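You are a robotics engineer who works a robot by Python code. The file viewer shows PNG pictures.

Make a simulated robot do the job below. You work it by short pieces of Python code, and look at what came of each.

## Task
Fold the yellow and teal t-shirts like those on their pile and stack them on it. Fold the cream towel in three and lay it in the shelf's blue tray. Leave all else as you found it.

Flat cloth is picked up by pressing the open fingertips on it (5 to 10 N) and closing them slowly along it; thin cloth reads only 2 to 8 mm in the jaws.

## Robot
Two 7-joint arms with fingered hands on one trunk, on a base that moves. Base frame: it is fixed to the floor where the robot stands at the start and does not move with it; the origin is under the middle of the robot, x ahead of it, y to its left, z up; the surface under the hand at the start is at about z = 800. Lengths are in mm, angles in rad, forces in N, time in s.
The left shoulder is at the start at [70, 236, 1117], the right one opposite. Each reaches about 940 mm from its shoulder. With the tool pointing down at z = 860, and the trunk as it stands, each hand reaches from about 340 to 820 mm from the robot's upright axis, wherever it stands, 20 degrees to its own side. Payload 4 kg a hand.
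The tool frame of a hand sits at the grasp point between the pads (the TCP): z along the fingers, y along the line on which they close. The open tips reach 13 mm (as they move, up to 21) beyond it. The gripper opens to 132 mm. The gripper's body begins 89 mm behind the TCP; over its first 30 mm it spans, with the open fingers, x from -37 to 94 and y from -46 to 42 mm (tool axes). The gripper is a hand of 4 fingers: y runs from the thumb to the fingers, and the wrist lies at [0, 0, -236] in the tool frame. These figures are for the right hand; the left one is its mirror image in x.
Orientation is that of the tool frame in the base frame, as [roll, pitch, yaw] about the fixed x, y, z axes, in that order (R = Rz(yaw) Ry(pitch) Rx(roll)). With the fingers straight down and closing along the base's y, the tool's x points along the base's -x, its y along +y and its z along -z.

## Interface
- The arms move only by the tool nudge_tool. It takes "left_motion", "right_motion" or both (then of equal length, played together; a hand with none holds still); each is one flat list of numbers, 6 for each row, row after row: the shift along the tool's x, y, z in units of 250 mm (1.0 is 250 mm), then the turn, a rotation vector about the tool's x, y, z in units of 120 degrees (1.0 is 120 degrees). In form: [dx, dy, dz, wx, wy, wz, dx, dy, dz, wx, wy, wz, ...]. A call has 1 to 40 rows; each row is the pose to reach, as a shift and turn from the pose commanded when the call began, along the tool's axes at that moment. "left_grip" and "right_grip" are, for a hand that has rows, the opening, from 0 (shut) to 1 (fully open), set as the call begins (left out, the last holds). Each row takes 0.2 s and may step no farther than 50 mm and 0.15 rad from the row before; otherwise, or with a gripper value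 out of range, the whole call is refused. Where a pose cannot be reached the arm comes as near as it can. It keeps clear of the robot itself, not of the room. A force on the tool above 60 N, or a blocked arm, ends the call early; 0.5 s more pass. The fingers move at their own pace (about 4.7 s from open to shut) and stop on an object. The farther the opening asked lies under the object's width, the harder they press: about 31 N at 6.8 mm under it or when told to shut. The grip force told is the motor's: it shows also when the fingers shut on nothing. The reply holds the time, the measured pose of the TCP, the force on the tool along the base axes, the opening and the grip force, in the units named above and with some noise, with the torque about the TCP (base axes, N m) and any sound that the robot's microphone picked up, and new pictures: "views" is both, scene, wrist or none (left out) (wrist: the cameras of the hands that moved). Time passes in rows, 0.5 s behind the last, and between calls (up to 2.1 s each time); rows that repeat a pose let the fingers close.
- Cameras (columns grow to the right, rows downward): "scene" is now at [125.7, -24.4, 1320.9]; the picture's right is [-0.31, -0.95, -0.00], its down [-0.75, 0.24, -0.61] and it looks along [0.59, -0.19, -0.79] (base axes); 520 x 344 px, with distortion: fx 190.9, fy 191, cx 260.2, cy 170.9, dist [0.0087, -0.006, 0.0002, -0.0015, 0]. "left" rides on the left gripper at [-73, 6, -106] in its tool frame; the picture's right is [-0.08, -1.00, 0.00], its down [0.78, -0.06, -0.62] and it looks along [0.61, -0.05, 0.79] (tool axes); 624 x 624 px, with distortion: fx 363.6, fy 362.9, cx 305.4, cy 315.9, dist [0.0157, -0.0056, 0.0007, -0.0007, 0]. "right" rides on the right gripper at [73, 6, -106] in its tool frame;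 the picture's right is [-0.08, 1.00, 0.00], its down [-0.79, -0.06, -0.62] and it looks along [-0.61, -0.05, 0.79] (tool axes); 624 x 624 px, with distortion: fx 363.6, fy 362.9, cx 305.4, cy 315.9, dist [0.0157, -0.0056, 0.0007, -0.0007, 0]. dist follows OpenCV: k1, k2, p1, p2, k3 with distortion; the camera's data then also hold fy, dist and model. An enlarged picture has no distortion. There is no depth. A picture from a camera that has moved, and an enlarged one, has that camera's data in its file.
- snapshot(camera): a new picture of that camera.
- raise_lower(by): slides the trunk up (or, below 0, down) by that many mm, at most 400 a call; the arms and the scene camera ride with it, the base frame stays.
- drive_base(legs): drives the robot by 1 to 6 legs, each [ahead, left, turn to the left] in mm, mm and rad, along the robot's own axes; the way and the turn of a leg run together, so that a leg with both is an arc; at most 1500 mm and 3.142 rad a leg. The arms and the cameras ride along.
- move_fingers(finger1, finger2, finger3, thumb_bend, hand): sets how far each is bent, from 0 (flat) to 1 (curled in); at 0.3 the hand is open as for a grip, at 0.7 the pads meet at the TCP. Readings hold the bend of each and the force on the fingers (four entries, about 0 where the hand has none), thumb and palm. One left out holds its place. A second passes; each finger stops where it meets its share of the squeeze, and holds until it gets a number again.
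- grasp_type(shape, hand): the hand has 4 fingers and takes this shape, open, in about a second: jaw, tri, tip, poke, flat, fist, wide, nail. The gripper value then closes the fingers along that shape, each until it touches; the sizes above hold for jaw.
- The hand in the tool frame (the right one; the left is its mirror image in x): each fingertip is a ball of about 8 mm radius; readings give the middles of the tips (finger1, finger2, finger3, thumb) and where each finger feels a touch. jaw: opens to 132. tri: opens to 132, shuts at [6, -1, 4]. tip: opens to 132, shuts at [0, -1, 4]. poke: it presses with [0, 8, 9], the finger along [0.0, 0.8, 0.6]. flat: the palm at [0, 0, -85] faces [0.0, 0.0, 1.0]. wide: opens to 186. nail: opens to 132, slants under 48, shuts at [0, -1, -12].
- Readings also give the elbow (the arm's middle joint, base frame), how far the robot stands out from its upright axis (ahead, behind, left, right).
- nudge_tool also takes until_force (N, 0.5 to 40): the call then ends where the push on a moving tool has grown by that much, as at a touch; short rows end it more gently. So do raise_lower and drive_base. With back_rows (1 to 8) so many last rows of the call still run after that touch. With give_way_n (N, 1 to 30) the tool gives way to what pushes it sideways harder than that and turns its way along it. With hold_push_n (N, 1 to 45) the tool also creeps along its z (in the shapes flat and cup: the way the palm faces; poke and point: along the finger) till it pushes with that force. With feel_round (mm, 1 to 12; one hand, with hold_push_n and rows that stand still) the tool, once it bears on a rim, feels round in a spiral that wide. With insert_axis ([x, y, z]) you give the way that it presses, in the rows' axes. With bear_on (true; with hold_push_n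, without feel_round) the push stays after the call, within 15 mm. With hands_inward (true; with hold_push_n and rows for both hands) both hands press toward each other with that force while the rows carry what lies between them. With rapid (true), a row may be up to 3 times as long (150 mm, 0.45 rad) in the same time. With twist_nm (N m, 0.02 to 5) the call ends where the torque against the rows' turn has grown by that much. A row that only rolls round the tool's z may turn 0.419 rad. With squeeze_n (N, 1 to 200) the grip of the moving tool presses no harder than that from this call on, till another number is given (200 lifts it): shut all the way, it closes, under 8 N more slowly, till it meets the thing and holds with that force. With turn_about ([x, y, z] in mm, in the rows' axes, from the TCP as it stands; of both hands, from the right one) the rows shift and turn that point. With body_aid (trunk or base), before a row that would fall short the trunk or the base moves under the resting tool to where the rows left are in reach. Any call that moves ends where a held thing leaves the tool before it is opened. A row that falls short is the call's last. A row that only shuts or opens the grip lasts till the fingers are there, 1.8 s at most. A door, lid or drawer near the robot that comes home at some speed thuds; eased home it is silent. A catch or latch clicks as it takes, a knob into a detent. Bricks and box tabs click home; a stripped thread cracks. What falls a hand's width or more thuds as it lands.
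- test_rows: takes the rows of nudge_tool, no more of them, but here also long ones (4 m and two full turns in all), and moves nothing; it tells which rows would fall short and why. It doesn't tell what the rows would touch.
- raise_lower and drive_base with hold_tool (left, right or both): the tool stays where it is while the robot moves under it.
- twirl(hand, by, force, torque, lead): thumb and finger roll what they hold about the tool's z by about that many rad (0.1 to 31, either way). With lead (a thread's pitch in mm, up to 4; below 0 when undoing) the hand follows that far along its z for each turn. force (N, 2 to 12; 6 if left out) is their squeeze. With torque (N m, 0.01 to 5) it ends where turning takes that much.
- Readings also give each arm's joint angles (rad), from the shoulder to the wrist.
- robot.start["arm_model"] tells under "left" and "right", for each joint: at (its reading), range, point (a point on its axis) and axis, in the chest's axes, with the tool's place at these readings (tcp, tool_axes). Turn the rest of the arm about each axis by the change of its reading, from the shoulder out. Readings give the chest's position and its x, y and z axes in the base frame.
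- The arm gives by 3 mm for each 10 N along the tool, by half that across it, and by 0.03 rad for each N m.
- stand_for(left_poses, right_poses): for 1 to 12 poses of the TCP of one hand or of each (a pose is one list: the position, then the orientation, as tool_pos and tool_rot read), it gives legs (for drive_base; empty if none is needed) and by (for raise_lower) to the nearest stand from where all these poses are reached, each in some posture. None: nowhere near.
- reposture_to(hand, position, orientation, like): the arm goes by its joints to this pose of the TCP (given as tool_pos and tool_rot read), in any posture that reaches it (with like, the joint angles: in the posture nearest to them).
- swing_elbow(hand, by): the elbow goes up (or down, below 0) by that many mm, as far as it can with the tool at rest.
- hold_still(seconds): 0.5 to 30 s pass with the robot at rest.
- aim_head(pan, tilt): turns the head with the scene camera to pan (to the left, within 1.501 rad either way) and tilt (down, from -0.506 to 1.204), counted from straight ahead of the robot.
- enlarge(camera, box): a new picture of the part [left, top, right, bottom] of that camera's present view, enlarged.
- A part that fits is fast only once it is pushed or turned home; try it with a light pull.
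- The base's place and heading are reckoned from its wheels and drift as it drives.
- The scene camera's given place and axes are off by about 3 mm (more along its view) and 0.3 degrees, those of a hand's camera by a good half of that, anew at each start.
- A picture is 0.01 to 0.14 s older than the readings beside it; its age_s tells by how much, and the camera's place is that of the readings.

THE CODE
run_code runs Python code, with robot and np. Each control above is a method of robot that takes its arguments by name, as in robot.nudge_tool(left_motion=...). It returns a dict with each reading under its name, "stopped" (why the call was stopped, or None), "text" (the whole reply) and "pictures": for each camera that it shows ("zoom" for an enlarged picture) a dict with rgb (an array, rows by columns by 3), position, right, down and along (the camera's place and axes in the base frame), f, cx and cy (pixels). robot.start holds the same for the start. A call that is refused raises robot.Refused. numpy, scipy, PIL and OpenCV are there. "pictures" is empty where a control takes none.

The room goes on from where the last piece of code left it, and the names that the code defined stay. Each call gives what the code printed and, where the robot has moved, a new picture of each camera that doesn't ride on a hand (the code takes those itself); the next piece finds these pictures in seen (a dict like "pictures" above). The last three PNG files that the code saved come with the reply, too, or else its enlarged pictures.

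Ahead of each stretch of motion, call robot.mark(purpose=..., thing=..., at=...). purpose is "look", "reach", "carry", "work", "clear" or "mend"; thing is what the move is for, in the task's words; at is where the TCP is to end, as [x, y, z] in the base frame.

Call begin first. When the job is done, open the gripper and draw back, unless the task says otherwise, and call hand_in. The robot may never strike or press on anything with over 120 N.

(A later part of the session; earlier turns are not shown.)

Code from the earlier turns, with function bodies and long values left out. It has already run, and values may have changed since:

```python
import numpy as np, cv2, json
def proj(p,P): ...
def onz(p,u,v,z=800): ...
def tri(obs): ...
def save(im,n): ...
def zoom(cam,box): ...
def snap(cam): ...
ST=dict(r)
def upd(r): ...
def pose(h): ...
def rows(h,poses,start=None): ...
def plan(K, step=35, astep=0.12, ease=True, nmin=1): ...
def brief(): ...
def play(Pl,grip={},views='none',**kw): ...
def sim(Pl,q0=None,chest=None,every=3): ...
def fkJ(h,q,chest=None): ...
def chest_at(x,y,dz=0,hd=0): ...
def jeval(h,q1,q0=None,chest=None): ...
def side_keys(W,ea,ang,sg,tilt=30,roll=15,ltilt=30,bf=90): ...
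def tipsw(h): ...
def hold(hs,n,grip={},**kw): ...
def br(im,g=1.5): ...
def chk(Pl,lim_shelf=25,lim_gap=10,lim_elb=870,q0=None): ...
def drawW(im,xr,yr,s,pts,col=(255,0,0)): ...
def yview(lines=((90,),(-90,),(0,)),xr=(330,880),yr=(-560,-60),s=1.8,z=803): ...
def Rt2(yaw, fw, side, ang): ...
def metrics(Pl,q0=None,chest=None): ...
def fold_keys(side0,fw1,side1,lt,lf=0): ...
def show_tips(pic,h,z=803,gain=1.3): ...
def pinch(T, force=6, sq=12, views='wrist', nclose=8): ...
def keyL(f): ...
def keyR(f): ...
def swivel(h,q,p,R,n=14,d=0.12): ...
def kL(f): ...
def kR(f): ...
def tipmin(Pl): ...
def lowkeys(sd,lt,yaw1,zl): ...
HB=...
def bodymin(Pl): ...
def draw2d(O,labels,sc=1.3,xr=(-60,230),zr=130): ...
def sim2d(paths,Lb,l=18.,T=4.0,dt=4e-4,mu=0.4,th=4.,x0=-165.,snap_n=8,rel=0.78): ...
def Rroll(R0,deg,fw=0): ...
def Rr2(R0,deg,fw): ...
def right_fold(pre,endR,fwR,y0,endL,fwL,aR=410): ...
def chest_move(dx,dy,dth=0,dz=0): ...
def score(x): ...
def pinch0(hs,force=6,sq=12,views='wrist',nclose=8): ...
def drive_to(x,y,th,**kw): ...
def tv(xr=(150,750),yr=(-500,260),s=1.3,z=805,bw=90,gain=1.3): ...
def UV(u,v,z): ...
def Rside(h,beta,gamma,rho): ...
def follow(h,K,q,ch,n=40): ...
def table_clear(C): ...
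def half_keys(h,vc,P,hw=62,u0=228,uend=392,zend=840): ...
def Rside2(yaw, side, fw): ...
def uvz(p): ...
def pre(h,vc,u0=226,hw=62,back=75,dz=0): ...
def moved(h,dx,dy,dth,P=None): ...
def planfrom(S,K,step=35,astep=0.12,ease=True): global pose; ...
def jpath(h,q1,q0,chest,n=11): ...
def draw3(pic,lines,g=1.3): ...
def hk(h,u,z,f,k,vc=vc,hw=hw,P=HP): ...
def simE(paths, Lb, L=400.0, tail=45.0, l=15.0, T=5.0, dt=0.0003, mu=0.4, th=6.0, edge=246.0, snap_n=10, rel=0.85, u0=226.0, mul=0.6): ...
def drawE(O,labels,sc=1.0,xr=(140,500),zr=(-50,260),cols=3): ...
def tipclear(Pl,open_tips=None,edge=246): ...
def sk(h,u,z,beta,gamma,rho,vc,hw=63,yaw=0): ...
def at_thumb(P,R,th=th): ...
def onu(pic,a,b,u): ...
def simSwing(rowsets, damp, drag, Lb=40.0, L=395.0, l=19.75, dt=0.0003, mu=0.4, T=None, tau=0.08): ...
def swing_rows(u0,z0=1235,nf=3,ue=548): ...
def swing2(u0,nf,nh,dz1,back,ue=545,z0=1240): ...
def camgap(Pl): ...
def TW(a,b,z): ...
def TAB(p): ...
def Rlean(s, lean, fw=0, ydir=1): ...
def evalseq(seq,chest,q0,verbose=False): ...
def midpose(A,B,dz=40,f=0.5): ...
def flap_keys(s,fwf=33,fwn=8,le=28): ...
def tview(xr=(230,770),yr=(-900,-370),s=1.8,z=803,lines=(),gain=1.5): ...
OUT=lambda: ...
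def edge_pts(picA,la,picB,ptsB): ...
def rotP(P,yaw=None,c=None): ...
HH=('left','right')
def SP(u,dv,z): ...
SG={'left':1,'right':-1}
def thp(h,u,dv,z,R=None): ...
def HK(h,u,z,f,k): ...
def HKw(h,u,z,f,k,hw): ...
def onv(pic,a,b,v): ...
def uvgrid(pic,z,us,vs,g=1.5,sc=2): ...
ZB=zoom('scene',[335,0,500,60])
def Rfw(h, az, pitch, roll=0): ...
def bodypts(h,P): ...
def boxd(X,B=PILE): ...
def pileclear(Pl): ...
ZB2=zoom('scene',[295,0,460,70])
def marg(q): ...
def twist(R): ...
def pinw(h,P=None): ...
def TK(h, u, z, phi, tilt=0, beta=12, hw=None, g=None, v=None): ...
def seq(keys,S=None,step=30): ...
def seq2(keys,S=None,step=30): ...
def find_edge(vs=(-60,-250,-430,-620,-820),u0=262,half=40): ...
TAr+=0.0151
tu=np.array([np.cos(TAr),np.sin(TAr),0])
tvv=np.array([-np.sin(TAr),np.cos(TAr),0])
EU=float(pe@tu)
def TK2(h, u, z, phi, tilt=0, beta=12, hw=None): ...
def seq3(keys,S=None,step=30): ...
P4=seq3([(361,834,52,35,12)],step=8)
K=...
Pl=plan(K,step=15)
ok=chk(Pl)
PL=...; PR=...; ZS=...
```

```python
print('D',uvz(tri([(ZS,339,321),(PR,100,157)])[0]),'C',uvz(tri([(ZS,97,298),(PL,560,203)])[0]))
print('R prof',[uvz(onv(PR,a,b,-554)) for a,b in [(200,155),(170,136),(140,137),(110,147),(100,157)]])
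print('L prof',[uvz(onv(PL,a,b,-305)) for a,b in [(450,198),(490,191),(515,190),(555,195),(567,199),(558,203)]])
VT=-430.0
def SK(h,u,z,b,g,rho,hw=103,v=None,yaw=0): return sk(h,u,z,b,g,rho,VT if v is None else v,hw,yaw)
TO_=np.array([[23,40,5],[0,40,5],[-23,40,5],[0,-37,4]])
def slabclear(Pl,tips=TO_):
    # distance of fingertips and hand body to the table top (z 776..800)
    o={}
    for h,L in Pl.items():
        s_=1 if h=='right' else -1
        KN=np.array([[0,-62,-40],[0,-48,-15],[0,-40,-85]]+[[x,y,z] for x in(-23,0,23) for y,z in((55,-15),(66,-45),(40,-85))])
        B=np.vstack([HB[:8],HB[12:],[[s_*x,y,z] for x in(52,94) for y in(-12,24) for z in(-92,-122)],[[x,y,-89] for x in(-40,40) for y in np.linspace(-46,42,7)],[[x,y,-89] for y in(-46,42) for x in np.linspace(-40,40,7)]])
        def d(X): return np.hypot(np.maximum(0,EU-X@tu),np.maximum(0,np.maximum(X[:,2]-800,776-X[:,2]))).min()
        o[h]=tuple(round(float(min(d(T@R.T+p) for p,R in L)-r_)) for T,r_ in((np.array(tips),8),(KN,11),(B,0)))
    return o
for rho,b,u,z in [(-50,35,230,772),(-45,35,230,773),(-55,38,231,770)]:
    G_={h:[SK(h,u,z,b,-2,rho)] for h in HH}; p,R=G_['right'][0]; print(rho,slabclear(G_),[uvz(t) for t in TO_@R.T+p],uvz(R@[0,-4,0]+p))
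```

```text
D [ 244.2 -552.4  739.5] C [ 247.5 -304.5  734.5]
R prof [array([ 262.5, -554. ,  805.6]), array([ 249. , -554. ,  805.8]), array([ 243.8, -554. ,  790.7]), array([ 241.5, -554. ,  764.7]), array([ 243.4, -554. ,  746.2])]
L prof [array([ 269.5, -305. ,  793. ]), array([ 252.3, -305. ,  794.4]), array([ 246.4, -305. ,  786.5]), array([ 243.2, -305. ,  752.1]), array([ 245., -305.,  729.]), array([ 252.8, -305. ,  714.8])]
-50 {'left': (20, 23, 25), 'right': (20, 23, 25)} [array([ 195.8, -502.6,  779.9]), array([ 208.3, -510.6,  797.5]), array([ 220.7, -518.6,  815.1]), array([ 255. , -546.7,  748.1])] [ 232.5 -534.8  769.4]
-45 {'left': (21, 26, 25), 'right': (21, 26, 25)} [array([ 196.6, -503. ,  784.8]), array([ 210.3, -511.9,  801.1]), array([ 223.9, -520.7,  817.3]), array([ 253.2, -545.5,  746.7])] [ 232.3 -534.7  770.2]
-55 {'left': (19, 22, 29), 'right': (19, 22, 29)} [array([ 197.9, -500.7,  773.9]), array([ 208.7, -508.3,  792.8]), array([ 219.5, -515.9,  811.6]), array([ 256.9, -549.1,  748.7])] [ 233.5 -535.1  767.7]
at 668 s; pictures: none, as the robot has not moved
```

```python
HW2=99
appr=[(215,835,24,-22,0,160),(196,780,29,-6,-45,158),(222,765,30,-2,-60,145),(235,765,30,-2,-60,122),(235,765,30,-2,-60,HW2)]
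Pg=plan({h:[SK(h,*k) for k in appr] for h in HH},step=25,astep=0.12); print(slabclear(Pg)); q=sim(Pg,every=6)
fold2=[(208,800,30,-3,-22),(175,860,28,-6,15),(160,918,26,-10,42),(215,925,22,-20,80),(275,895,18,-28,118),(322,846,16,-33,140)]
Pf=planfrom({h:Pg[h][-1] for h in HH},{h:[SK(h,*k,HW2) for k in fold2] for h in HH},step=22,astep=0.11); print(slabclear(Pf,[[23,15,3],[0,14,3],[-23,15,3],[0,-4,0]]),pileclear(Pf)); q2=sim(Pf,q,every=5)
```

```text
{'left': (18, 23, 10), 'right': (16, 19, 10)}
0 gap 350 | l err 0 shelf 418 elb [ -99.  108. 1106.] q [ 1.1  1.2 -1.5  2.2 -0.3 -0.4  1.7] | r err 0 shelf 397 elb [  10. -980. 1057.] q [ 0.7  1.1 -0.9  2.  -0.6  0.   1.4]
6 gap 381 | l err 0 shelf 474 elb [-129.  115. 1103.] q [ 1.   1.3 -1.6  2.  -0.1  0.3  1. ] | r err 0 shelf 468 elb [  -32. -1000.  1059.] q [ 0.5  1.2 -1.   2.  -0.3  0.3  0.9]
12 gap 381 | l err 0 shelf 536 elb [-125.  101. 1057.] q [ 0.8  1.2 -1.8  1.8  0.4  0.5  0.3] | r err 0 shelf 531 elb [ -50. -989. 1019.] q [ 0.3  1.2 -1.1  1.9  0.1  0.5  0.2]
18 gap 275 | l err 0 shelf 529 elb [ -76.   60. 1002.] q [ 0.8  1.  -1.8  1.6  0.6  0.5 -0. ] | r err 0 shelf 524 elb [ -21. -940.  961.] q [ 0.4  0.9 -1.2  1.7  0.2  0.5 -0.3]
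19 gap 264 | l err 0 shelf 529 elb [ -75.   59. 1000.] q [ 0.8  1.  -1.8  1.6  0.6  0.5 -0. ] | r err 0 shelf 525 elb [ -20. -938.  959.] q [ 0.4  0.9 -1.2  1.7  0.2  0.5 -0.3]
{'left': (10, -5, 13), 'right': (10, -5, 13)} {'left': 81, 'right': 471}
0 gap 264 | l err 0 shelf 529 elb [ -77.   60. 1001.] q [ 0.8  1.  -1.8  1.6  0.6  0.5  0. ] | r err 0 shelf 525 elb [ -22. -939.  960.] q [ 0.4  0.9 -1.2  1.7  0.2  0.5 -0.2]
5 gap 264 | l err 0 shelf 526 elb [-100.   78. 1018.] q [ 0.7  1.1 -1.7  1.8  0.5  0.4  0.5] | r err 0 shelf 522 elb [ -42. -958.  972.] q [ 0.3  1.  -1.1  1.8  0.1  0.4  0.3]
10 gap 265 | l err 0 shelf 518 elb [-128.  101. 1053.] q [ 0.8  1.2 -1.6  2.   0.3  0.3  1. ] | r err 0 shelf 513 elb [ -58. -985. 1005.] q [ 0.2  1.1 -1.   2.   0.1  0.3  0.9]
15 gap 267 | l err 0 shelf 498 elb [-157.  118. 1099.] q [ 0.8  1.4 -1.5  2.2  0.2  0.2  1.6] | r err 0 shelf 493 elb [  -62. -1009.  1057.] q [ 0.3  1.3 -0.9  2.3 -0.   0.2  1.5]
20 gap 265 | l err 0 shelf 457 elb [-140.  118. 1108.] q [ 1.   1.3 -1.5  2.2 -0.1  0.2  2.3] | r err 0 shelf 452 elb [  -38. -1001.  1055.] q [ 0.4  1.2 -0.8  2.2 -0.3  0.1  2.2]
25 gap 262 | l err 0 shelf 403 elb [ -92.  104. 1101.] q [ 1.1  1.2 -1.4  2.  -0.4  0.2  2.8] | r err 0 shelf 398 elb [  11. -969. 1032.] q [ 0.6  1.1 -0.8  2.  -0.7  0.2  2.7]
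30 gap 256 | l err 0 shelf 363 elb [-42.   9. 958.] q [ 0.6  0.7 -0.4  1.7 -1.2  0.1  3. ] | r err 0 shelf 356 elb [  53. -856.  936.] q [ 0.6  0.6 -0.3  1.7 -1.3 -0.   2.9]
33 gap 253 | l err 1 shelf 345 elb [-11. -48. 929.] q [ 0.6  0.5 -0.2  1.4 -1.4 -0.1  3. ] | r err 2 shelf 335 elb [  72. -812.  926.] q [ 0.6  0.5 -0.2  1.4 -1.4 -0.2  3. ]
at 668 s; pictures: none, as the robot has not moved
```

```python
appr=[(208,845,26,-24,2,160),(188,783,30,-7,-44,158),(218,765,32,-2,-60,147),(235,765,32,-2,-60,124),(235,765,32,-2,-60,HW2)]
Pg=plan({h:[SK(h,*k) for k in appr] for h in HH},step=25,astep=0.12)
print([slabclear({'left':[P]})['left'][2] for P in Pg['left']])
Pf=planfrom({h:Pg[h][-1] for h in HH},{h:[SK(h,*k,HW2) for k in fold2] for h in HH},step=22,astep=0.11)
All={h:Pg[h]+Pf[h] for h in HH}; idx=np.unique(np.linspace(0,len(All['left'])-1,40).round().astype(int))
print(robot.test_rows(**{h+'_motion':rows(h,[All[h][i] for i in idx]) for h in HH})['text'])
```

```text
[79, 80, 80, 79, 75, 70, 66, 64, 62, 60, 59, 59, 58, 57, 50, 36, 23, 14, 14, 15]
every row is in reach
left fingertips at the last pose, as now bent (base frame): [[396.0, -275.0, 828.0], [376.0, -274.0, 816.0], [356.0, -273.0, 804.0], [353.0, -302.0, 849.0]]
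right fingertips at the last pose, as now bent (base frame): [[419.0, -505.0, 828.0], [400.0, -509.0, 817.0], [381.0, -514.0, 804.0], [372.0, -485.0, 848.0]]
at 668 s; pictures: scene
```

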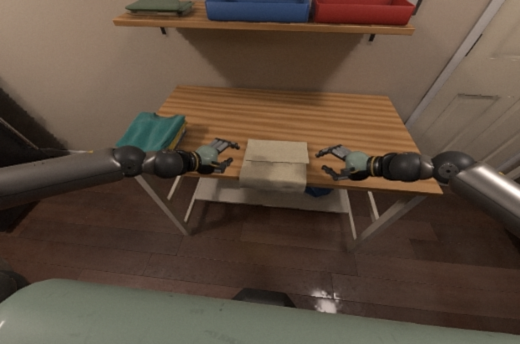

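```python
Pg=plan({h:[SK(h,*k) for k in [(208,845,26,-24,2,160),(188,783,30,-7,-44,160),(214,766,33,-2,-60,156),(233,765,33,-2,-60,148)]] for h in HH},step=25,astep=0.12)
ok=chk(Pg); sc=slabclear(Pg); print(sc,pileclear(Pg))
if ok and min(min(v) for v in sc.values())>=10:
    robot.mark(purpose='reach',thing='cream towel, free end',at=[float(x) for x in SK('left',235,765,33,-2,-60,HW2)[0]])
    for h in HH: r=upd(robot.move_fingers(finger1=.5,finger2=.5,finger3=.5,thumb_bend=.55,hand=h))
    r=play(Pg); brief()
    for h in HH: print(h,[uvz(t) for t in tipsw(h)])
    PR=snap('right'); PL=snap('left')
    for h,P,n in(('left',PL,'b.png'),('right',PR,'c.png')):
        p,R=SK(h,235,765,33,-2,-60,HW2); T=np.array(ST[h+'_fingertips'])@R.T+p
        save(draw3(P,[([UV(EU,-900,800),UV(EU,0,800)],(255,0,0)),([p],(255,255,0))]+[([t],(0,0,255)) for t in T],1.5),n)
```

```text
n 18 {'gap': 350, 'shelf': 399, 'elb': 975, 'err': 0} OK 
{'left': (22, 23, 19), 'right': (19, 20, 19)} {'left': 115, 'right': 517}
left [ 262. -255.  764.] F [0.0, -0.2, 0.6] w 64.4 gf 0.0 q [ 0.72  1.03 -1.74  1.62  0.62  0.52 -0.  ] elb [-98.0, 71.9, 1011.0]
right [ 293. -550.  765.] F [0.0, 0.7, 0.5] w 64.0 gf 0.2 q [ 0.34  1.01 -1.17  1.67  0.25  0.54 -0.21] elb [-36.0, -959.2, 976.2]
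left [array([ 197.3, -312.5,  765.1]), array([ 208.5, -305.9,  784.2]), array([ 217.6, -299.4,  804.4]), array([ 260.5, -268.8,  745.3])]
right [array([ 195.9, -547.1,  764.9]), array([ 206.7, -553.3,  785.1]), array([ 216.9, -558.9,  805.1]), array([ 259. , -591. ,  747.8])]
at 675 s; pictures: scene, b.png, c.png
```

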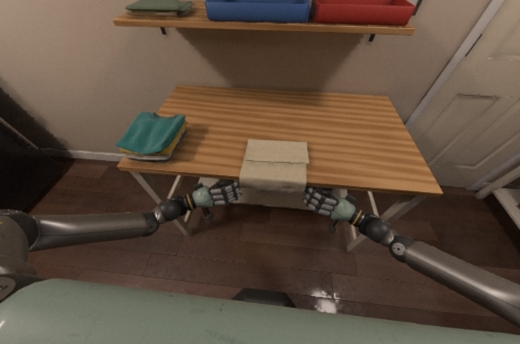

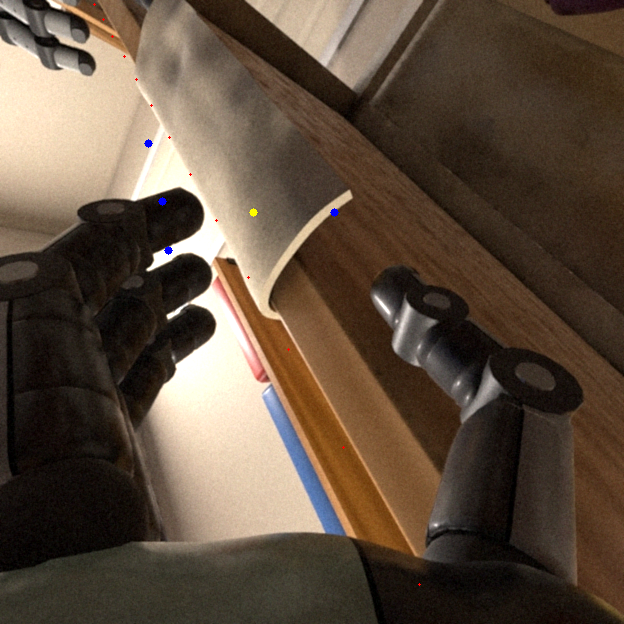

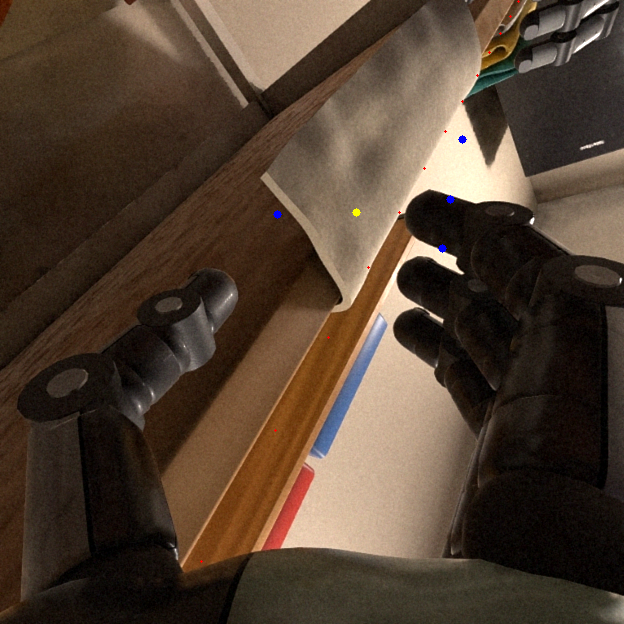

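```python
print('cam',uvz(PR['position']),uvz(PL['position']))
for n,P,pts in (('R',PR,[(260,430),(312,282),(200,430),(296,242),(215,335),(200,180),(100,270),(260,125)]),('L',PL,[(350,430),(302,260),(420,445),(420,200),(560,320),(355,118)])):
    for a,b in pts: print(n,(a,b),'on z776',uvz(onz(P,a,b,776)),' on u=EU',uvz(onu(P,a,b,EU)))
print('D',tri([(PR,263,177),(PL,181,0)])[1],uvz(onv(PR,263,177,-553)),uvz(tri([(ZS,339,321),(PR,263,177)])[0]),'C',uvz(onv(PL,351,193,-305)),uvz(tri([(ZS,97,298),(PL,351,193)])[0]))
```

```text
cam [ 139.4 -646.5  708.8] [ 139.6 -212.3  707.5]
R (260, 430) on z776 [ 229.8 -625.1  776. ]  on u=EU [ 253.5 -619.5  793.6]
R (312, 282) on z776 [ 251.8 -557.5  776. ]  on u=EU [ 253.5 -556.2  777. ]
R (200, 430) on z776 [ 260.2 -631.   776. ]  on u=EU [ 253.5 -631.9  772.3]
R (296, 242) on z776 [ 290.7 -518.1  776. ]  on u=EU [ 253.5 -549.6  759.5]
R (215, 335) on z776 [ 301.9 -586.5  776. ]  on u=EU [ 253.5 -604.4  756. ]
R (200, 180) on z776 [1087.1   11.3  776. ]  on u=EU [ 253.5 -567.3  716.9]
R (100, 270) on z776 [1123.2 -362.1  776. ]  on u=EU [ 253.5 -613.6  716.6]
R (260, 125) on z776 [1077.   327.9  776. ]  on u=EU [ 253.5 -528.   717. ]
L (350, 430) on z776 [ 230.9 -234.3  776. ]  on u=EU [ 253.5 -239.8  793. ]
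L (302, 260) on z776 [ 267.1 -320.8  776. ]  on u=EU [ 253.5 -309.2  768.7]
L (420, 445) on z776 [ 261.4 -222.6  776. ]  on u=EU [ 253.5 -221.9  771.5]
L (420, 200) on z776 [ 846.8 -655.   776. ]  on u=EU [ 253.5 -283.6  718.5]
L (560, 320) on z776 [1011.6 -327.3  776. ]  on u=EU [ 253.5 -227.4  716.4]
L (355, 118) on z776 [ 1498.  -1633.8   776. ]  on u=EU [ 253.5 -331.5  713.2]
D [0.06508082175414048, 0.06508082175398948] [ 242.4 -553.   729.2] [ 246.4 -552.5  731. ] C [ 247.8 -305.   732.5] [ 249.5 -305.9  733. ]
at 675 s; pictures: none, as the robot has not moved
```

```python
G2={'left':SK('left',238,759,33,-2,-60,101),'right':SK('right',237,757,33,-2,-60,99)}
Pl=plan({h:[(G2[h][0]+SG[h]*26*tvv,G2[h][1]),G2[h]] for h in HH},step=16); ok=chk(Pl); sc=slabclear(Pl); print(sc)
if ok and min(min(v) for v in sc.values())>=10:
    r=play(Pl); brief()
    for h in HH: print(h,[uvz(t) for t in tipsw(h)])
    PR=snap('right'); save(br(PR['rgb'],1.5),'c.png'); PL=snap('left'); save(br(PL['rgb'],1.5),'b.png')
```

```text
n 6 {'gap': 261, 'shelf': 529, 'elb': 953, 'err': 0} OK 
{'left': (23, 26, 13), 'right': (24, 26, 15)}
left [ 271. -302.  759.] F [-0.1, -0.5, 0.7] w 64.4 gf 0.1 q [ 0.74  0.95 -1.76  1.64  0.61  0.42 -0.04] elb [-77.9, 56.1, 995.0]
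right [ 291. -501.  756.] F [0.0, 0.6, 0.8] w 64.0 gf 0.1 q [ 0.36  0.92 -1.19  1.67  0.24  0.46 -0.27] elb [-26.9, -936.1, 952.0]
left [array([ 201.3, -360.7,  760.9]), array([ 212.4, -354. ,  779.9]), array([ 221.5, -347.3,  800.2]), array([ 264.1, -316.4,  741. ])]
right [array([ 199.5, -498.4,  756.2]), array([ 210.1, -504.7,  776.4]), array([ 220.1, -510.4,  796.5]), array([ 262.4, -542.8,  739.5])]
at 676 s; pictures: scene, c.png, b.png
```

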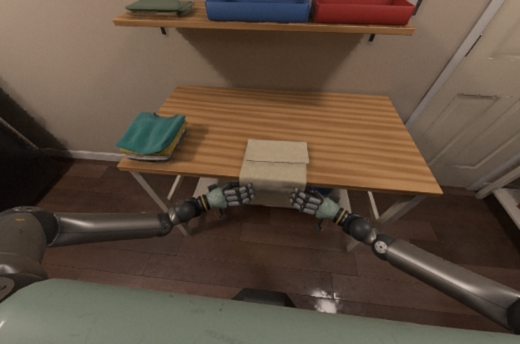

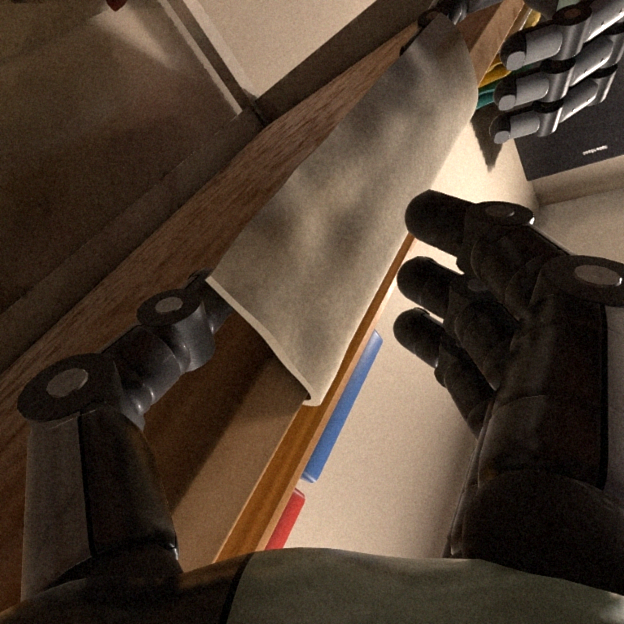

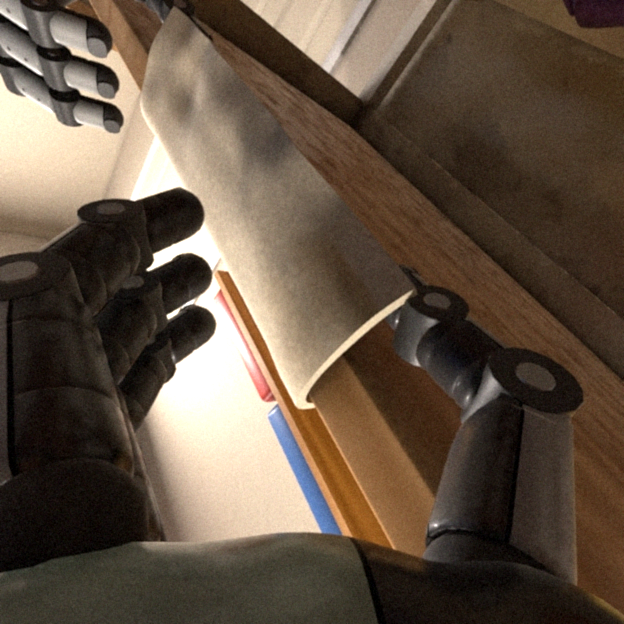

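```python
robot.mark(purpose='work',thing='cream towel, second fold',at=[float(x) for x in SK('left',322,846,16,-33,140,HW2)[0]])
for h in HH: r=upd(robot.move_fingers(finger1=.655,finger2=.78,finger3=.655,thumb_bend=.78,hand=h)); print(r['stopped'],r[h+'_bend'])
r=upd(robot.hold_still(seconds=1.0)); brief()
for h in HH: print(h,ST[h+'_bend'],[uvz(t) for t in tipsw(h)],np.linalg.norm(tipsw(h)[1]-tipsw(h)[3]))
PR=snap('right'); save(br(PR['rgb'],1.5),'c.png'); PL=snap('left'); save(br(PL['rgb'],1.5),'b.png')
ZS=zoom('scene',[215,125,350,215]); save(cv2.resize(br(ZS['rgb'],1.6),None,fx=2,fy=2,interpolation=cv2.INTER_CUBIC),'a.png')
```

```text
None [0.6, 0.66, 0.6, 0.69]
None [0.6, 0.66, 0.6, 0.69]
left [ 271. -302.  759.] F [0.0, -0.4, 0.7] w 15.2 gf 0.1 q [ 0.74  0.95 -1.76  1.64  0.61  0.42 -0.04] elb [-77.8, 56.3, 996.2]
right [ 291. -501.  757.] F [0.0, 0.6, 0.8] w 15.6 gf 0.1 q [ 0.36  0.92 -1.18  1.67  0.24  0.46 -0.27] elb [-26.9, -936.1, 952.0]
left [0.65, 0.65, 0.65, 0.73] [array([ 219. , -346.4,  747.5]), array([ 226. , -339.1,  767.9]), array([ 238.6, -335.5,  787.7]), array([ 238.6, -327.2,  758.5])] 19.7022841315417
right [0.65, 0.66, 0.65, 0.73] [array([ 217.8, -511.3,  745. ]), array([ 226. , -519.7,  765.7]), array([ 237.4, -521.8,  785.1]), array([ 237.8, -531.2,  754.7])] 19.863534428696255
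at 682 s; pictures: scene, c.png, b.png, a.png
```

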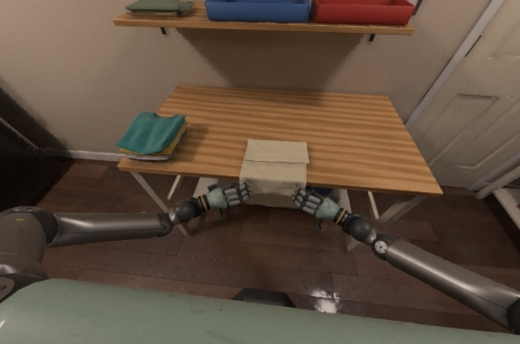

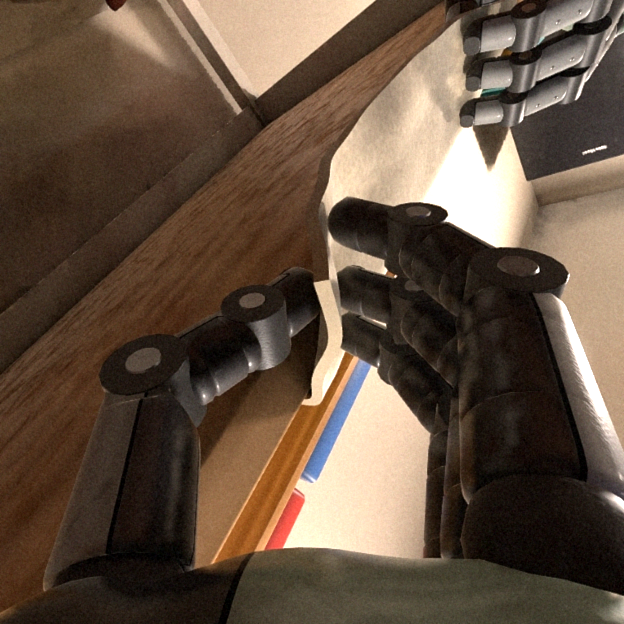

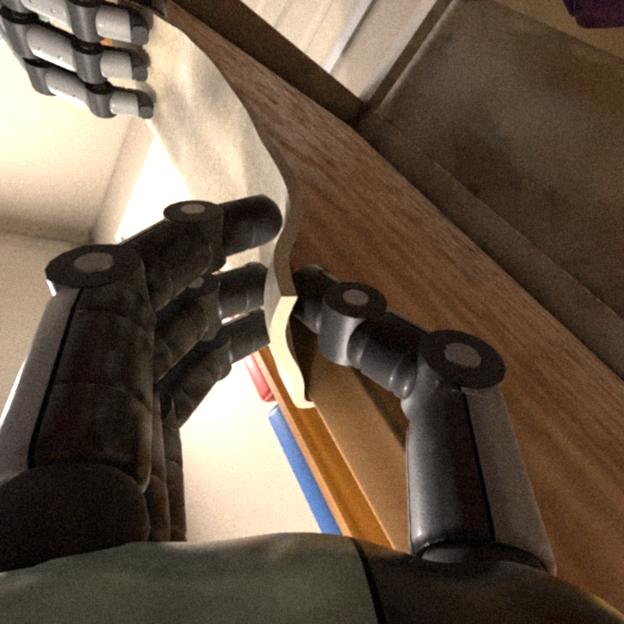

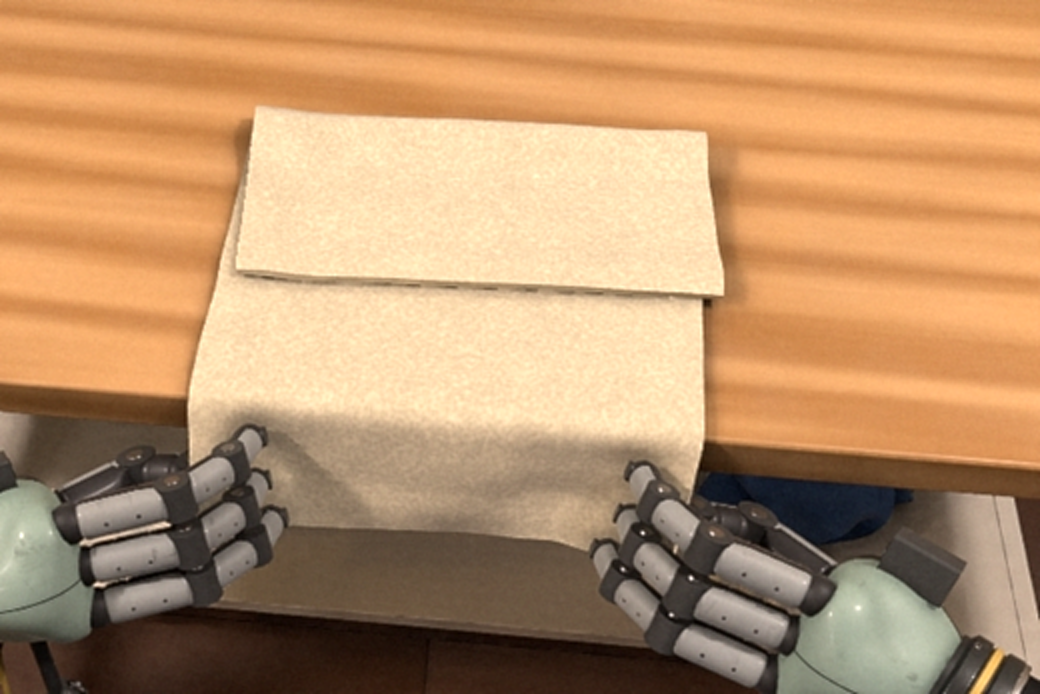

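```python
PIN={h:(np.array(ST[h+'_fingertips'])[1]+np.array(ST[h+'_fingertips'])[3])/2 for h in HH}; print(PIN,[uvz(pinw(h)) for h in HH])
VT=-429.5
def PK(h,u,z,b,g,rho,hw=97,v=None,yaw=0):
    p,R=sk(h,u,z,b,g,rho,VT if v is None else v,hw,yaw); return (p-R@PIN[h],R)
def cl(h): 
    T=np.array(ST[h+'_fingertips']); return T
f1=[(207,792,31,-3,-28),(172,845,28,-5,8),(142,906,25,-9,38)]
Pl=plan({h:[PK(h,*k) for k in f1] for h in HH},step=18,astep=0.11); ok=chk(Pl); sc=slabclear(Pl,cl('right')); print(sc); sim(Pl,every=6)
if ok:
    r=play(Pl); brief(); print([ST[h+'_bend'] for h in HH])
    PR=snap('right'); save(br(PR['rgb'],1.4),'c.png'); PL=snap('left'); save(br(PL['rgb'],1.4),'b.png')
    ZS=zoom('scene',[215,125,350,215]); save(uvgrid(ZS,808,[254,300,350,400],[-560,-500,-435,-370,-310]),'a.png')
```

```text
{'left': array([-0.05,  7.65,  0.3 ]), 'right': array([0.1, 6.8, 0.3])} [array([ 232.3, -333.1,  763.2]), array([ 231.9, -525.4,  760.2])]
n 18 {'gap': 261, 'shelf': 516, 'elb': 953, 'err': 0} OK 
{'left': (8, 30, 16), 'right': (9, 31, 18)}
0 gap 261 | l err 0 shelf 534 elb [-79.  58. 995.] q [ 0.7  0.9 -1.8  1.6  0.6  0.4  0. ] | r err 0 shelf 533 elb [ -28. -936.  953.] q [ 0.4  0.9 -1.2  1.7  0.2  0.5 -0.2]
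6 gap 263 | l err 0 shelf 534 elb [-106.   81. 1019.] q [ 0.7  1.1 -1.7  1.8  0.5  0.4  0.5] | r err 0 shelf 529 elb [ -48. -961.  974.] q [ 0.3  1.  -1.1  1.9  0.1  0.4  0.4]
12 gap 263 | l err 0 shelf 528 elb [-139.  106. 1062.] q [ 0.7  1.2 -1.6  2.1  0.3  0.3  1.1] | r err 0 shelf 523 elb [ -64. -993. 1017.] q [ 0.2  1.2 -1.   2.1  0.1  0.3  1. ]
17 gap 264 | l err 0 shelf 522 elb [-164.  119. 1100.] q [ 0.8  1.4 -1.6  2.3  0.2  0.2  1.6] | r err 0 shelf 516 elb [  -69. -1012.  1061.] q [ 0.2  1.3 -0.9  2.3  0.   0.2  1.5]
left [ 173. -318.  900.] F [0.1, -0.4, 0.4] w 14.8 gf 0.1 q [ 0.78  1.38 -1.56  2.27  0.19  0.24  1.58] elb [-166.1, 117.9, 1100.1]
right [ 193. -509.  901.] F [0.2, 0.8, 0.4] w 15.2 gf 0.0 q [ 0.22  1.31 -0.9   2.28  0.    0.22  1.54] elb [-69.0, -1012.9, 1061.9]
[[0.65, 0.65, 0.65, 0.74], [0.65, 0.66, 0.65, 0.74]]
at 688 s; pictures: scene, c.png, b.png, a.png
```

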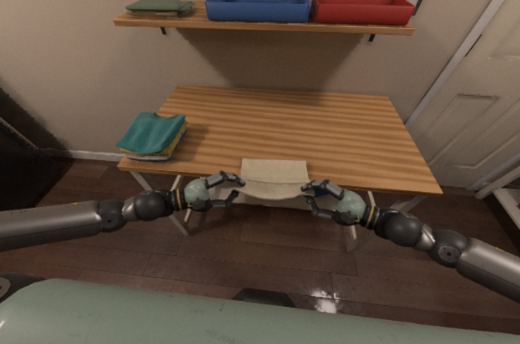

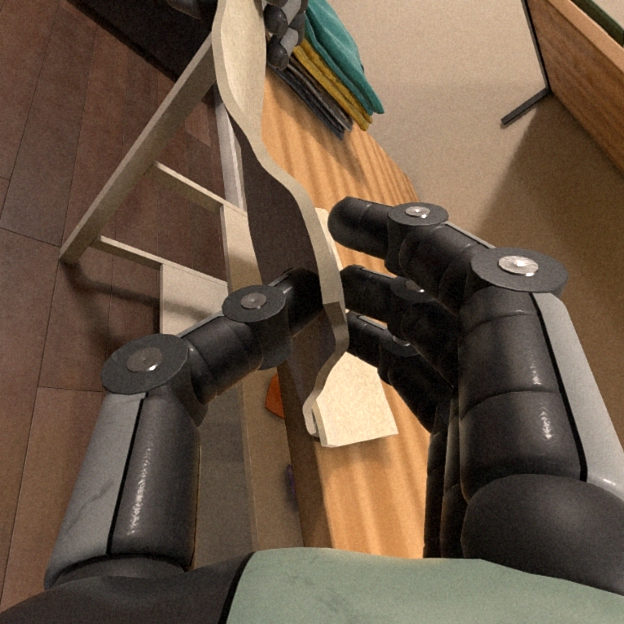

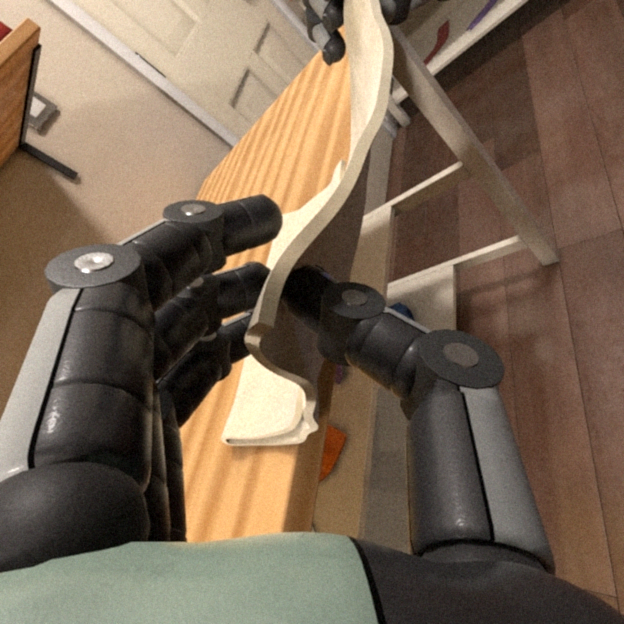

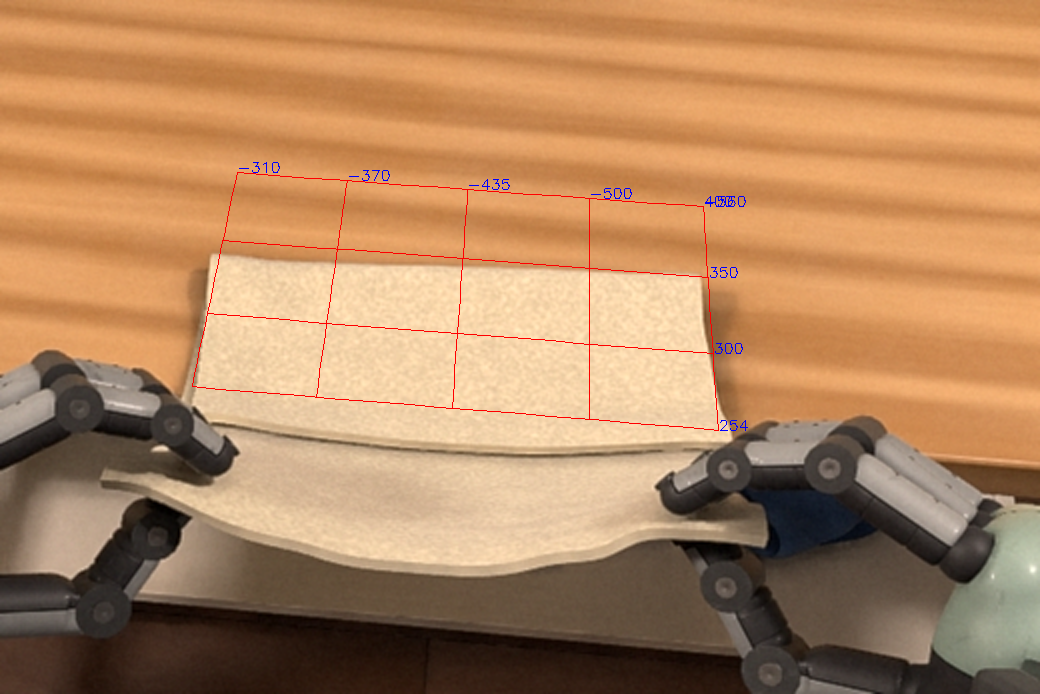

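```python
K={'left':[PK('left',145,908,25,-10,44)],'right':[PK('right',136,909,25,-10,44)]}
Pa=plan(K,step=5,astep=0.06)
f2=[(200,906,22,-19,80),(262,886,18,-28,117),(308,843,16,-33,139)]
Pb=planfrom({h:Pa[h][-1] for h in HH},{h:[PK(h,*k,hw=98,v=-431,yaw=0.8) for k in f2] for h in HH},step=16,astep=0.10)
Pl={h:Pa[h]+Pb[h] for h in HH}; ok=chk(Pl); print(tipmin(Pl),bodymin(Pl),pileclear(Pl)); sim(Pl,every=6)
if ok and min(tipmin(Pl).values())>=810:
    r=play(Pl); brief(); print([ST[h+'_bend'] for h in HH],[uvz(pinw(h)) for h in HH])
    PR=snap('right'); save(br(PR['rgb'],1.4),'c.png'); PL=snap('left'); save(br(PL['rgb'],1.4),'b.png')
    ZS=zoom('scene',[215,125,350,215]); save(uvgrid(ZS,812,[254,300,350,400],[-560,-500,-435,-370,-310]),'a.png')
```

```text
n 21 {'gap': 243, 'shelf': 346, 'elb': 914, 'err': 9} OK 
{'left': 814, 'right': 813} {'left': 829, 'right': 829} {'left': 94, 'right': 487}
0 gap 263 | l err 0 shelf 520 elb [-165.  119. 1099.] q [ 0.8  1.4 -1.5  2.3  0.2  0.2  1.6] | r err 0 shelf 518 elb [  -70. -1013.  1065.] q [ 0.2  1.3 -0.9  2.3 -0.   0.2  1.6]
6 gap 260 | l err 0 shelf 480 elb [-145.  117. 1101.] q [ 0.9  1.3 -1.5  2.2 -0.1  0.2  2.2] | r err 0 shelf 473 elb [  -45. -1002.  1053.] q [ 0.4  1.2 -0.8  2.2 -0.3  0.2  2.2]
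12 gap 254 | l err 0 shelf 423 elb [ -96.  104. 1094.] q [ 1.   1.2 -1.4  2.1 -0.3  0.2  2.9] | r err 0 shelf 413 elb [   9. -968. 1028.] q [ 0.6  1.1 -0.8  2.  -0.6  0.2  2.8]
18 gap 245 | l err 2 shelf 371 elb [-35. -47. 914.] q [ 0.5  0.5 -0.2  1.6 -1.4 -0.2  3. ] | r err 0 shelf 355 elb [  56. -832.  924.] q [ 0.6  0.5 -0.2  1.6 -1.4 -0.1  3. ]
20 gap 243 | l err 9 shelf 364 elb [-27. -52. 916.] q [ 0.5  0.5 -0.2  1.5 -1.4 -0.2  3. ] | r err 5 shelf 346 elb [  62. -818.  921.] q [ 0.6  0.5 -0.2  1.5 -1.4 -0.1  3. ]
left [ 337. -303.  847.] F [-0.1, -0.6, 0.6] w 14.8 gf 0.1 q [ 0.54  0.47 -0.18  1.56 -1.46 -0.17  3.02] elb [-29.2, -52.2, 915.1]
right [ 360. -490.  847.] F [-0.1, 0.7, 0.6] w 15.2 gf 0.0 q [ 0.56  0.47 -0.21  1.54 -1.45 -0.15  3.02] elb [60.0, -819.9, 918.9]
[[0.65, 0.66, 0.65, 0.74], [0.65, 0.65, 0.65, 0.74]] [array([ 307. , -332.6,  841.7]), array([ 309.6, -529.1,  842.6])]
at 693 s; pictures: scene, c.png, b.png, a.png
```

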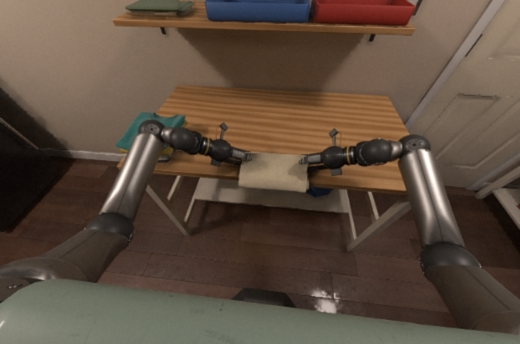

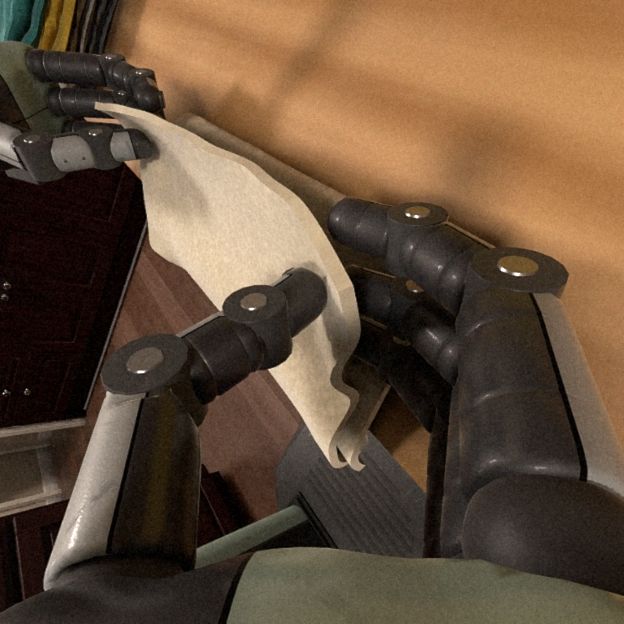

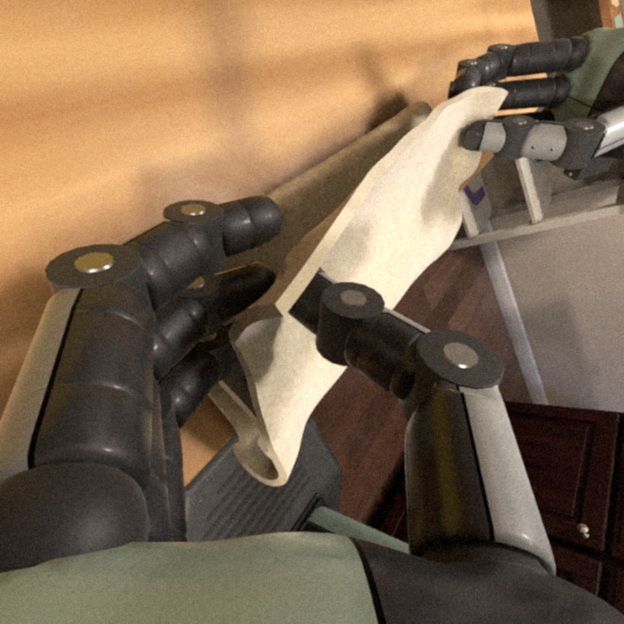

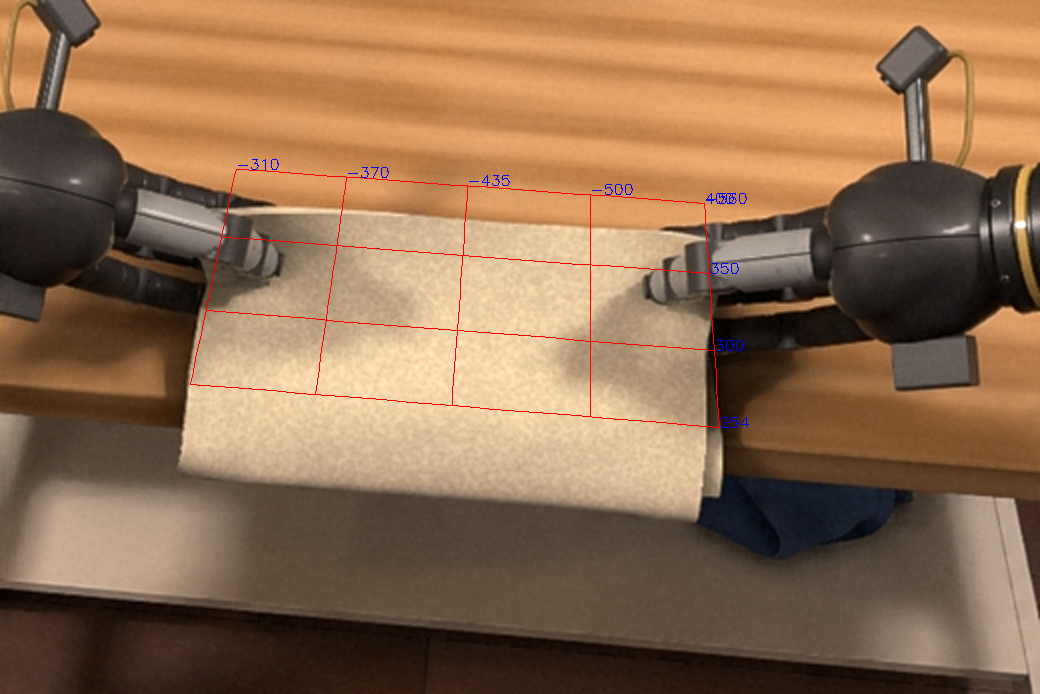

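```python
ZR=zoom('right',[280,340,430,490]); ZL=zoom('left',[170,340,330,500])
def prof_grid(pic,v,us,zs,g=1.5):
    im=br(pic['rgb'],g).copy()
    for u in us:
        q=proj(pic,np.array([UV(u,v,z) for z in np.linspace(zs[0],zs[-1],10)])); q=q[np.isfinite(q).all(1)].astype(np.int32)
        if len(q)>1: cv2.polylines(im,[q],False,(255,0,0),1); cv2.putText(im,str(u),tuple(int(x) for x in q[0]),0,0.5,(0,255,255),1)
    for z in zs:
        q=proj(pic,np.array([UV(u,v,z) for u in np.linspace(us[0],us[-1],10)])); q=q[np.isfinite(q).all(1)].astype(np.int32)
        if len(q)>1: cv2.polylines(im,[q],False,(0,0,255),1); cv2.putText(im,str(z),tuple(int(x) for x in q[0]),0,0.5,(255,255,0),1)
    return im
save(prof_grid(ZR,-552,[214,234,254,274],[760,780,800,820]),'c.png'); save(prof_grid(ZL,-305,[214,234,254,274],[760,780,800,820]),'b.png')
print('crease',[uvz(onz(PR,a,b,807)) for a,b in [(195,114),(330,190)]],[uvz(onz(PL,a,b,807)) for a,b in [(415,102),(280,182)]])
print('corners',uvz(tri([(PR,95,103),(PL,283,311)])[0]),uvz(tri([(PL,507,90),(PR,343,291)])[0]))
print('fold ends',uvz(tri([(PL,280,486),(ZS,90,234)])[0]),uvz(tri([(PR,338,467),(ZS,349,260)])[0]),'inner',uvz(tri([(PR,362,469),(ZS,360,248)])[0]))
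```

```text
crease [array([ 333.8, -316.8,  807. ]), array([ 337.8, -474. ,  807. ])] [array([ 341.8, -548.4,  807. ]), array([ 338.5, -389.2,  807. ])]
corners [ 310.7 -310.4  867.1] [ 320.8 -550.3  863.9]
fold ends [ 215.6 -308.4  796.4] [ 220.1 -551.9  785. ] inner [ 232.9 -562.5  787.3]
at 693 s; pictures: c.png, b.png
```

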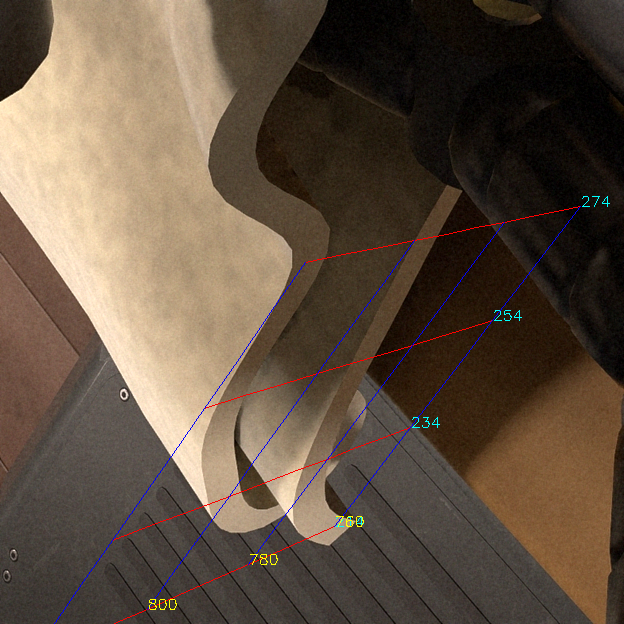

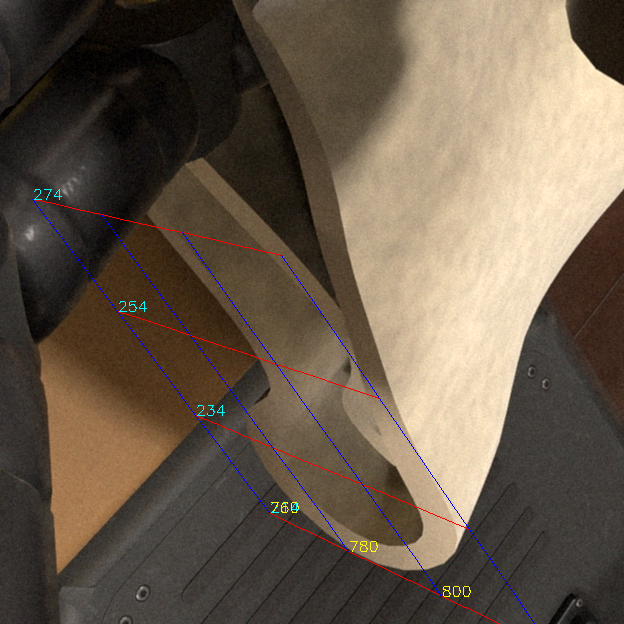

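```python
old=lambda X:np.round([X@np.array([np.cos(TAr-0.0151),np.sin(TAr-0.0151),0]),X@np.array([-np.sin(TAr-0.0151),np.cos(TAr-0.0151),0]),X[2]],1)
for n,a,b in [('FL',(110,218),(200,121)),('FR',(1008,238),(956,140)),('BL',(74,65),(92,12)),('BR',(730,75),(660,19)),('FLbot',(85,355),(158,244)),('FRbot',(908,385),(865,263)),('floorBR',(676,175),(610,108))]:
    X,e=tri([(ZB2,a[0]/2,a[1]/2),(ZB,b[0]/2,b[1]/2)]); print(n,old(X),np.round(e,1),'| z1178',old(onz(ZB2,a[0]/2,a[1]/2,1178)),'z1235',old(onz(ZB2,a[0]/2,a[1]/2,1235)))
print('shelf front',old(onz(ZB2,0,186,1178)),old(onz(ZB2,519,203,1178)))
```

```text
FL [ 632.8 -155.9 1227.7] [0.5 0.5] | z1178 [ 828.7 -177.9 1178. ] z1235 [ 601.8 -152.6 1235. ]
FR [ 627.6 -481.6 1230.8] [1.2 1.2] | z1178 [ 846.8 -629.7 1178. ] z1235 [ 614.6 -471.8 1235. ]
BL [ 891.7 -152.3 1227.3] [0.1 0.1] | z1178 [1176.7 -172.9 1178. ] z1235 [ 847.8 -149.1 1235. ]
BR [ 918.8 -492.7 1225.5] [0.1 0.1] | z1178 [1197.5 -622.2 1178. ] z1235 [ 862.5 -466.6 1235. ]
FLbot [ 631.5 -155.6 1180. ] [0.1 0.1] | z1178 [ 637.5 -156.3 1178. ] z1235 [ 466.7 -137.3 1235. ]
FRbot [ 609.4 -468.5 1188.5] [0.6 0.6] | z1178 [ 642.7 -490.5 1178. ] z1235 [ 470.4 -373.5 1235. ]
floorBR [ 891.1 -476.8 1189.2] [0.3 0.3] | z1178 [ 943.6 -500.9 1178. ] z1235 [ 683.  -380.9 1235. ]
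shelf front [ 614.8 -120.2 1178. ] [ 626.3 -532.2 1178. ]
at 693 s; pictures: none, as the robot has not moved
```

```python
p,R=pose('left'); print([uvz(t) for t in tipsw('left')])
Pl=plan({'left':[(p+UV(1,0,-9),R)]},step=2.5,ease=False)
r=play(Pl,until_force=2.5); brief(); print([uvz(t) for t in tipsw('left')])
p,R=pose('right')
K={'right':[(p+UV(0,-22,2),R),(p+UV(-2,-55,8),R),(p+UV(-10,-85,30),Rside('right',17,-33,132))]}
Pl=plan(K,step=15); ok=chk(Pl)
if ok:
    robot.mark(purpose='clear',thing='cream towel',at=[float(x) for x in K['right'][-1][0]])
    r=upd(robot.move_fingers(finger1=.65,finger2=.65,finger3=.65,thumb_bend=.5,hand='right')); print(r['stopped'],r['right_bend'])
    r=play(Pl); brief()
    PR=snap('right'); save(br(PR['rgb'],1.4),'c.png'); PL=snap('left'); save(br(PL['rgb'],1.4),'b.png')
    ZS=zoom('scene',[215,125,350,215]); save(uvgrid(ZS,812,[254,300,350,400],[-560,-500,-435,-370,-310]),'a.png')
```

```text
[array([ 330.9, -334.3,  846.7]), array([ 312.3, -328.4,  834.7]), array([ 293.5, -328. ,  820.6]), array([ 302. , -336.6,  847.8])]
left [ 337. -303.  839.] F [0.2, 0.2, 2.3] w 14.8 gf 0.1 q [ 0.54  0.48 -0.21  1.55 -1.43 -0.15  3.02] elb [-31.0, -46.8, 916.9]
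right [ 360. -490.  847.] F [0.0, 0.7, 0.4] w 15.2 gf 0.1 q [ 0.56  0.47 -0.21  1.54 -1.45 -0.15  3.02] elb [60.0, -819.9, 918.9]
[array([ 330.7, -334.7,  839.1]), array([ 312. , -328.8,  827.2]), array([ 292.7, -328.7,  813.7]), array([ 301.9, -337. ,  840.4])]
n 9 {'gap': 251, 'shelf': 347, 'elb': 921, 'err': 5} OK 
None [0.65, 0.65, 0.65, 0.59]
left [ 337. -304.  839.] F [-0.1, 0.3, 2.3] w 14.8 gf 0.2 q [ 0.54  0.48 -0.21  1.55 -1.44 -0.15  3.02] elb [-31.0, -46.8, 916.9]
right [ 360. -576.  878.] F [0.0, 0.3, 0.5] w 48.8 gf 0.0 q [ 0.62  0.83 -0.41  1.63 -1.27  0.18  3.  ] elb [43.9, -919.1, 984.9]
at 698 s; pictures: scene, c.png, b.png, a.png
```

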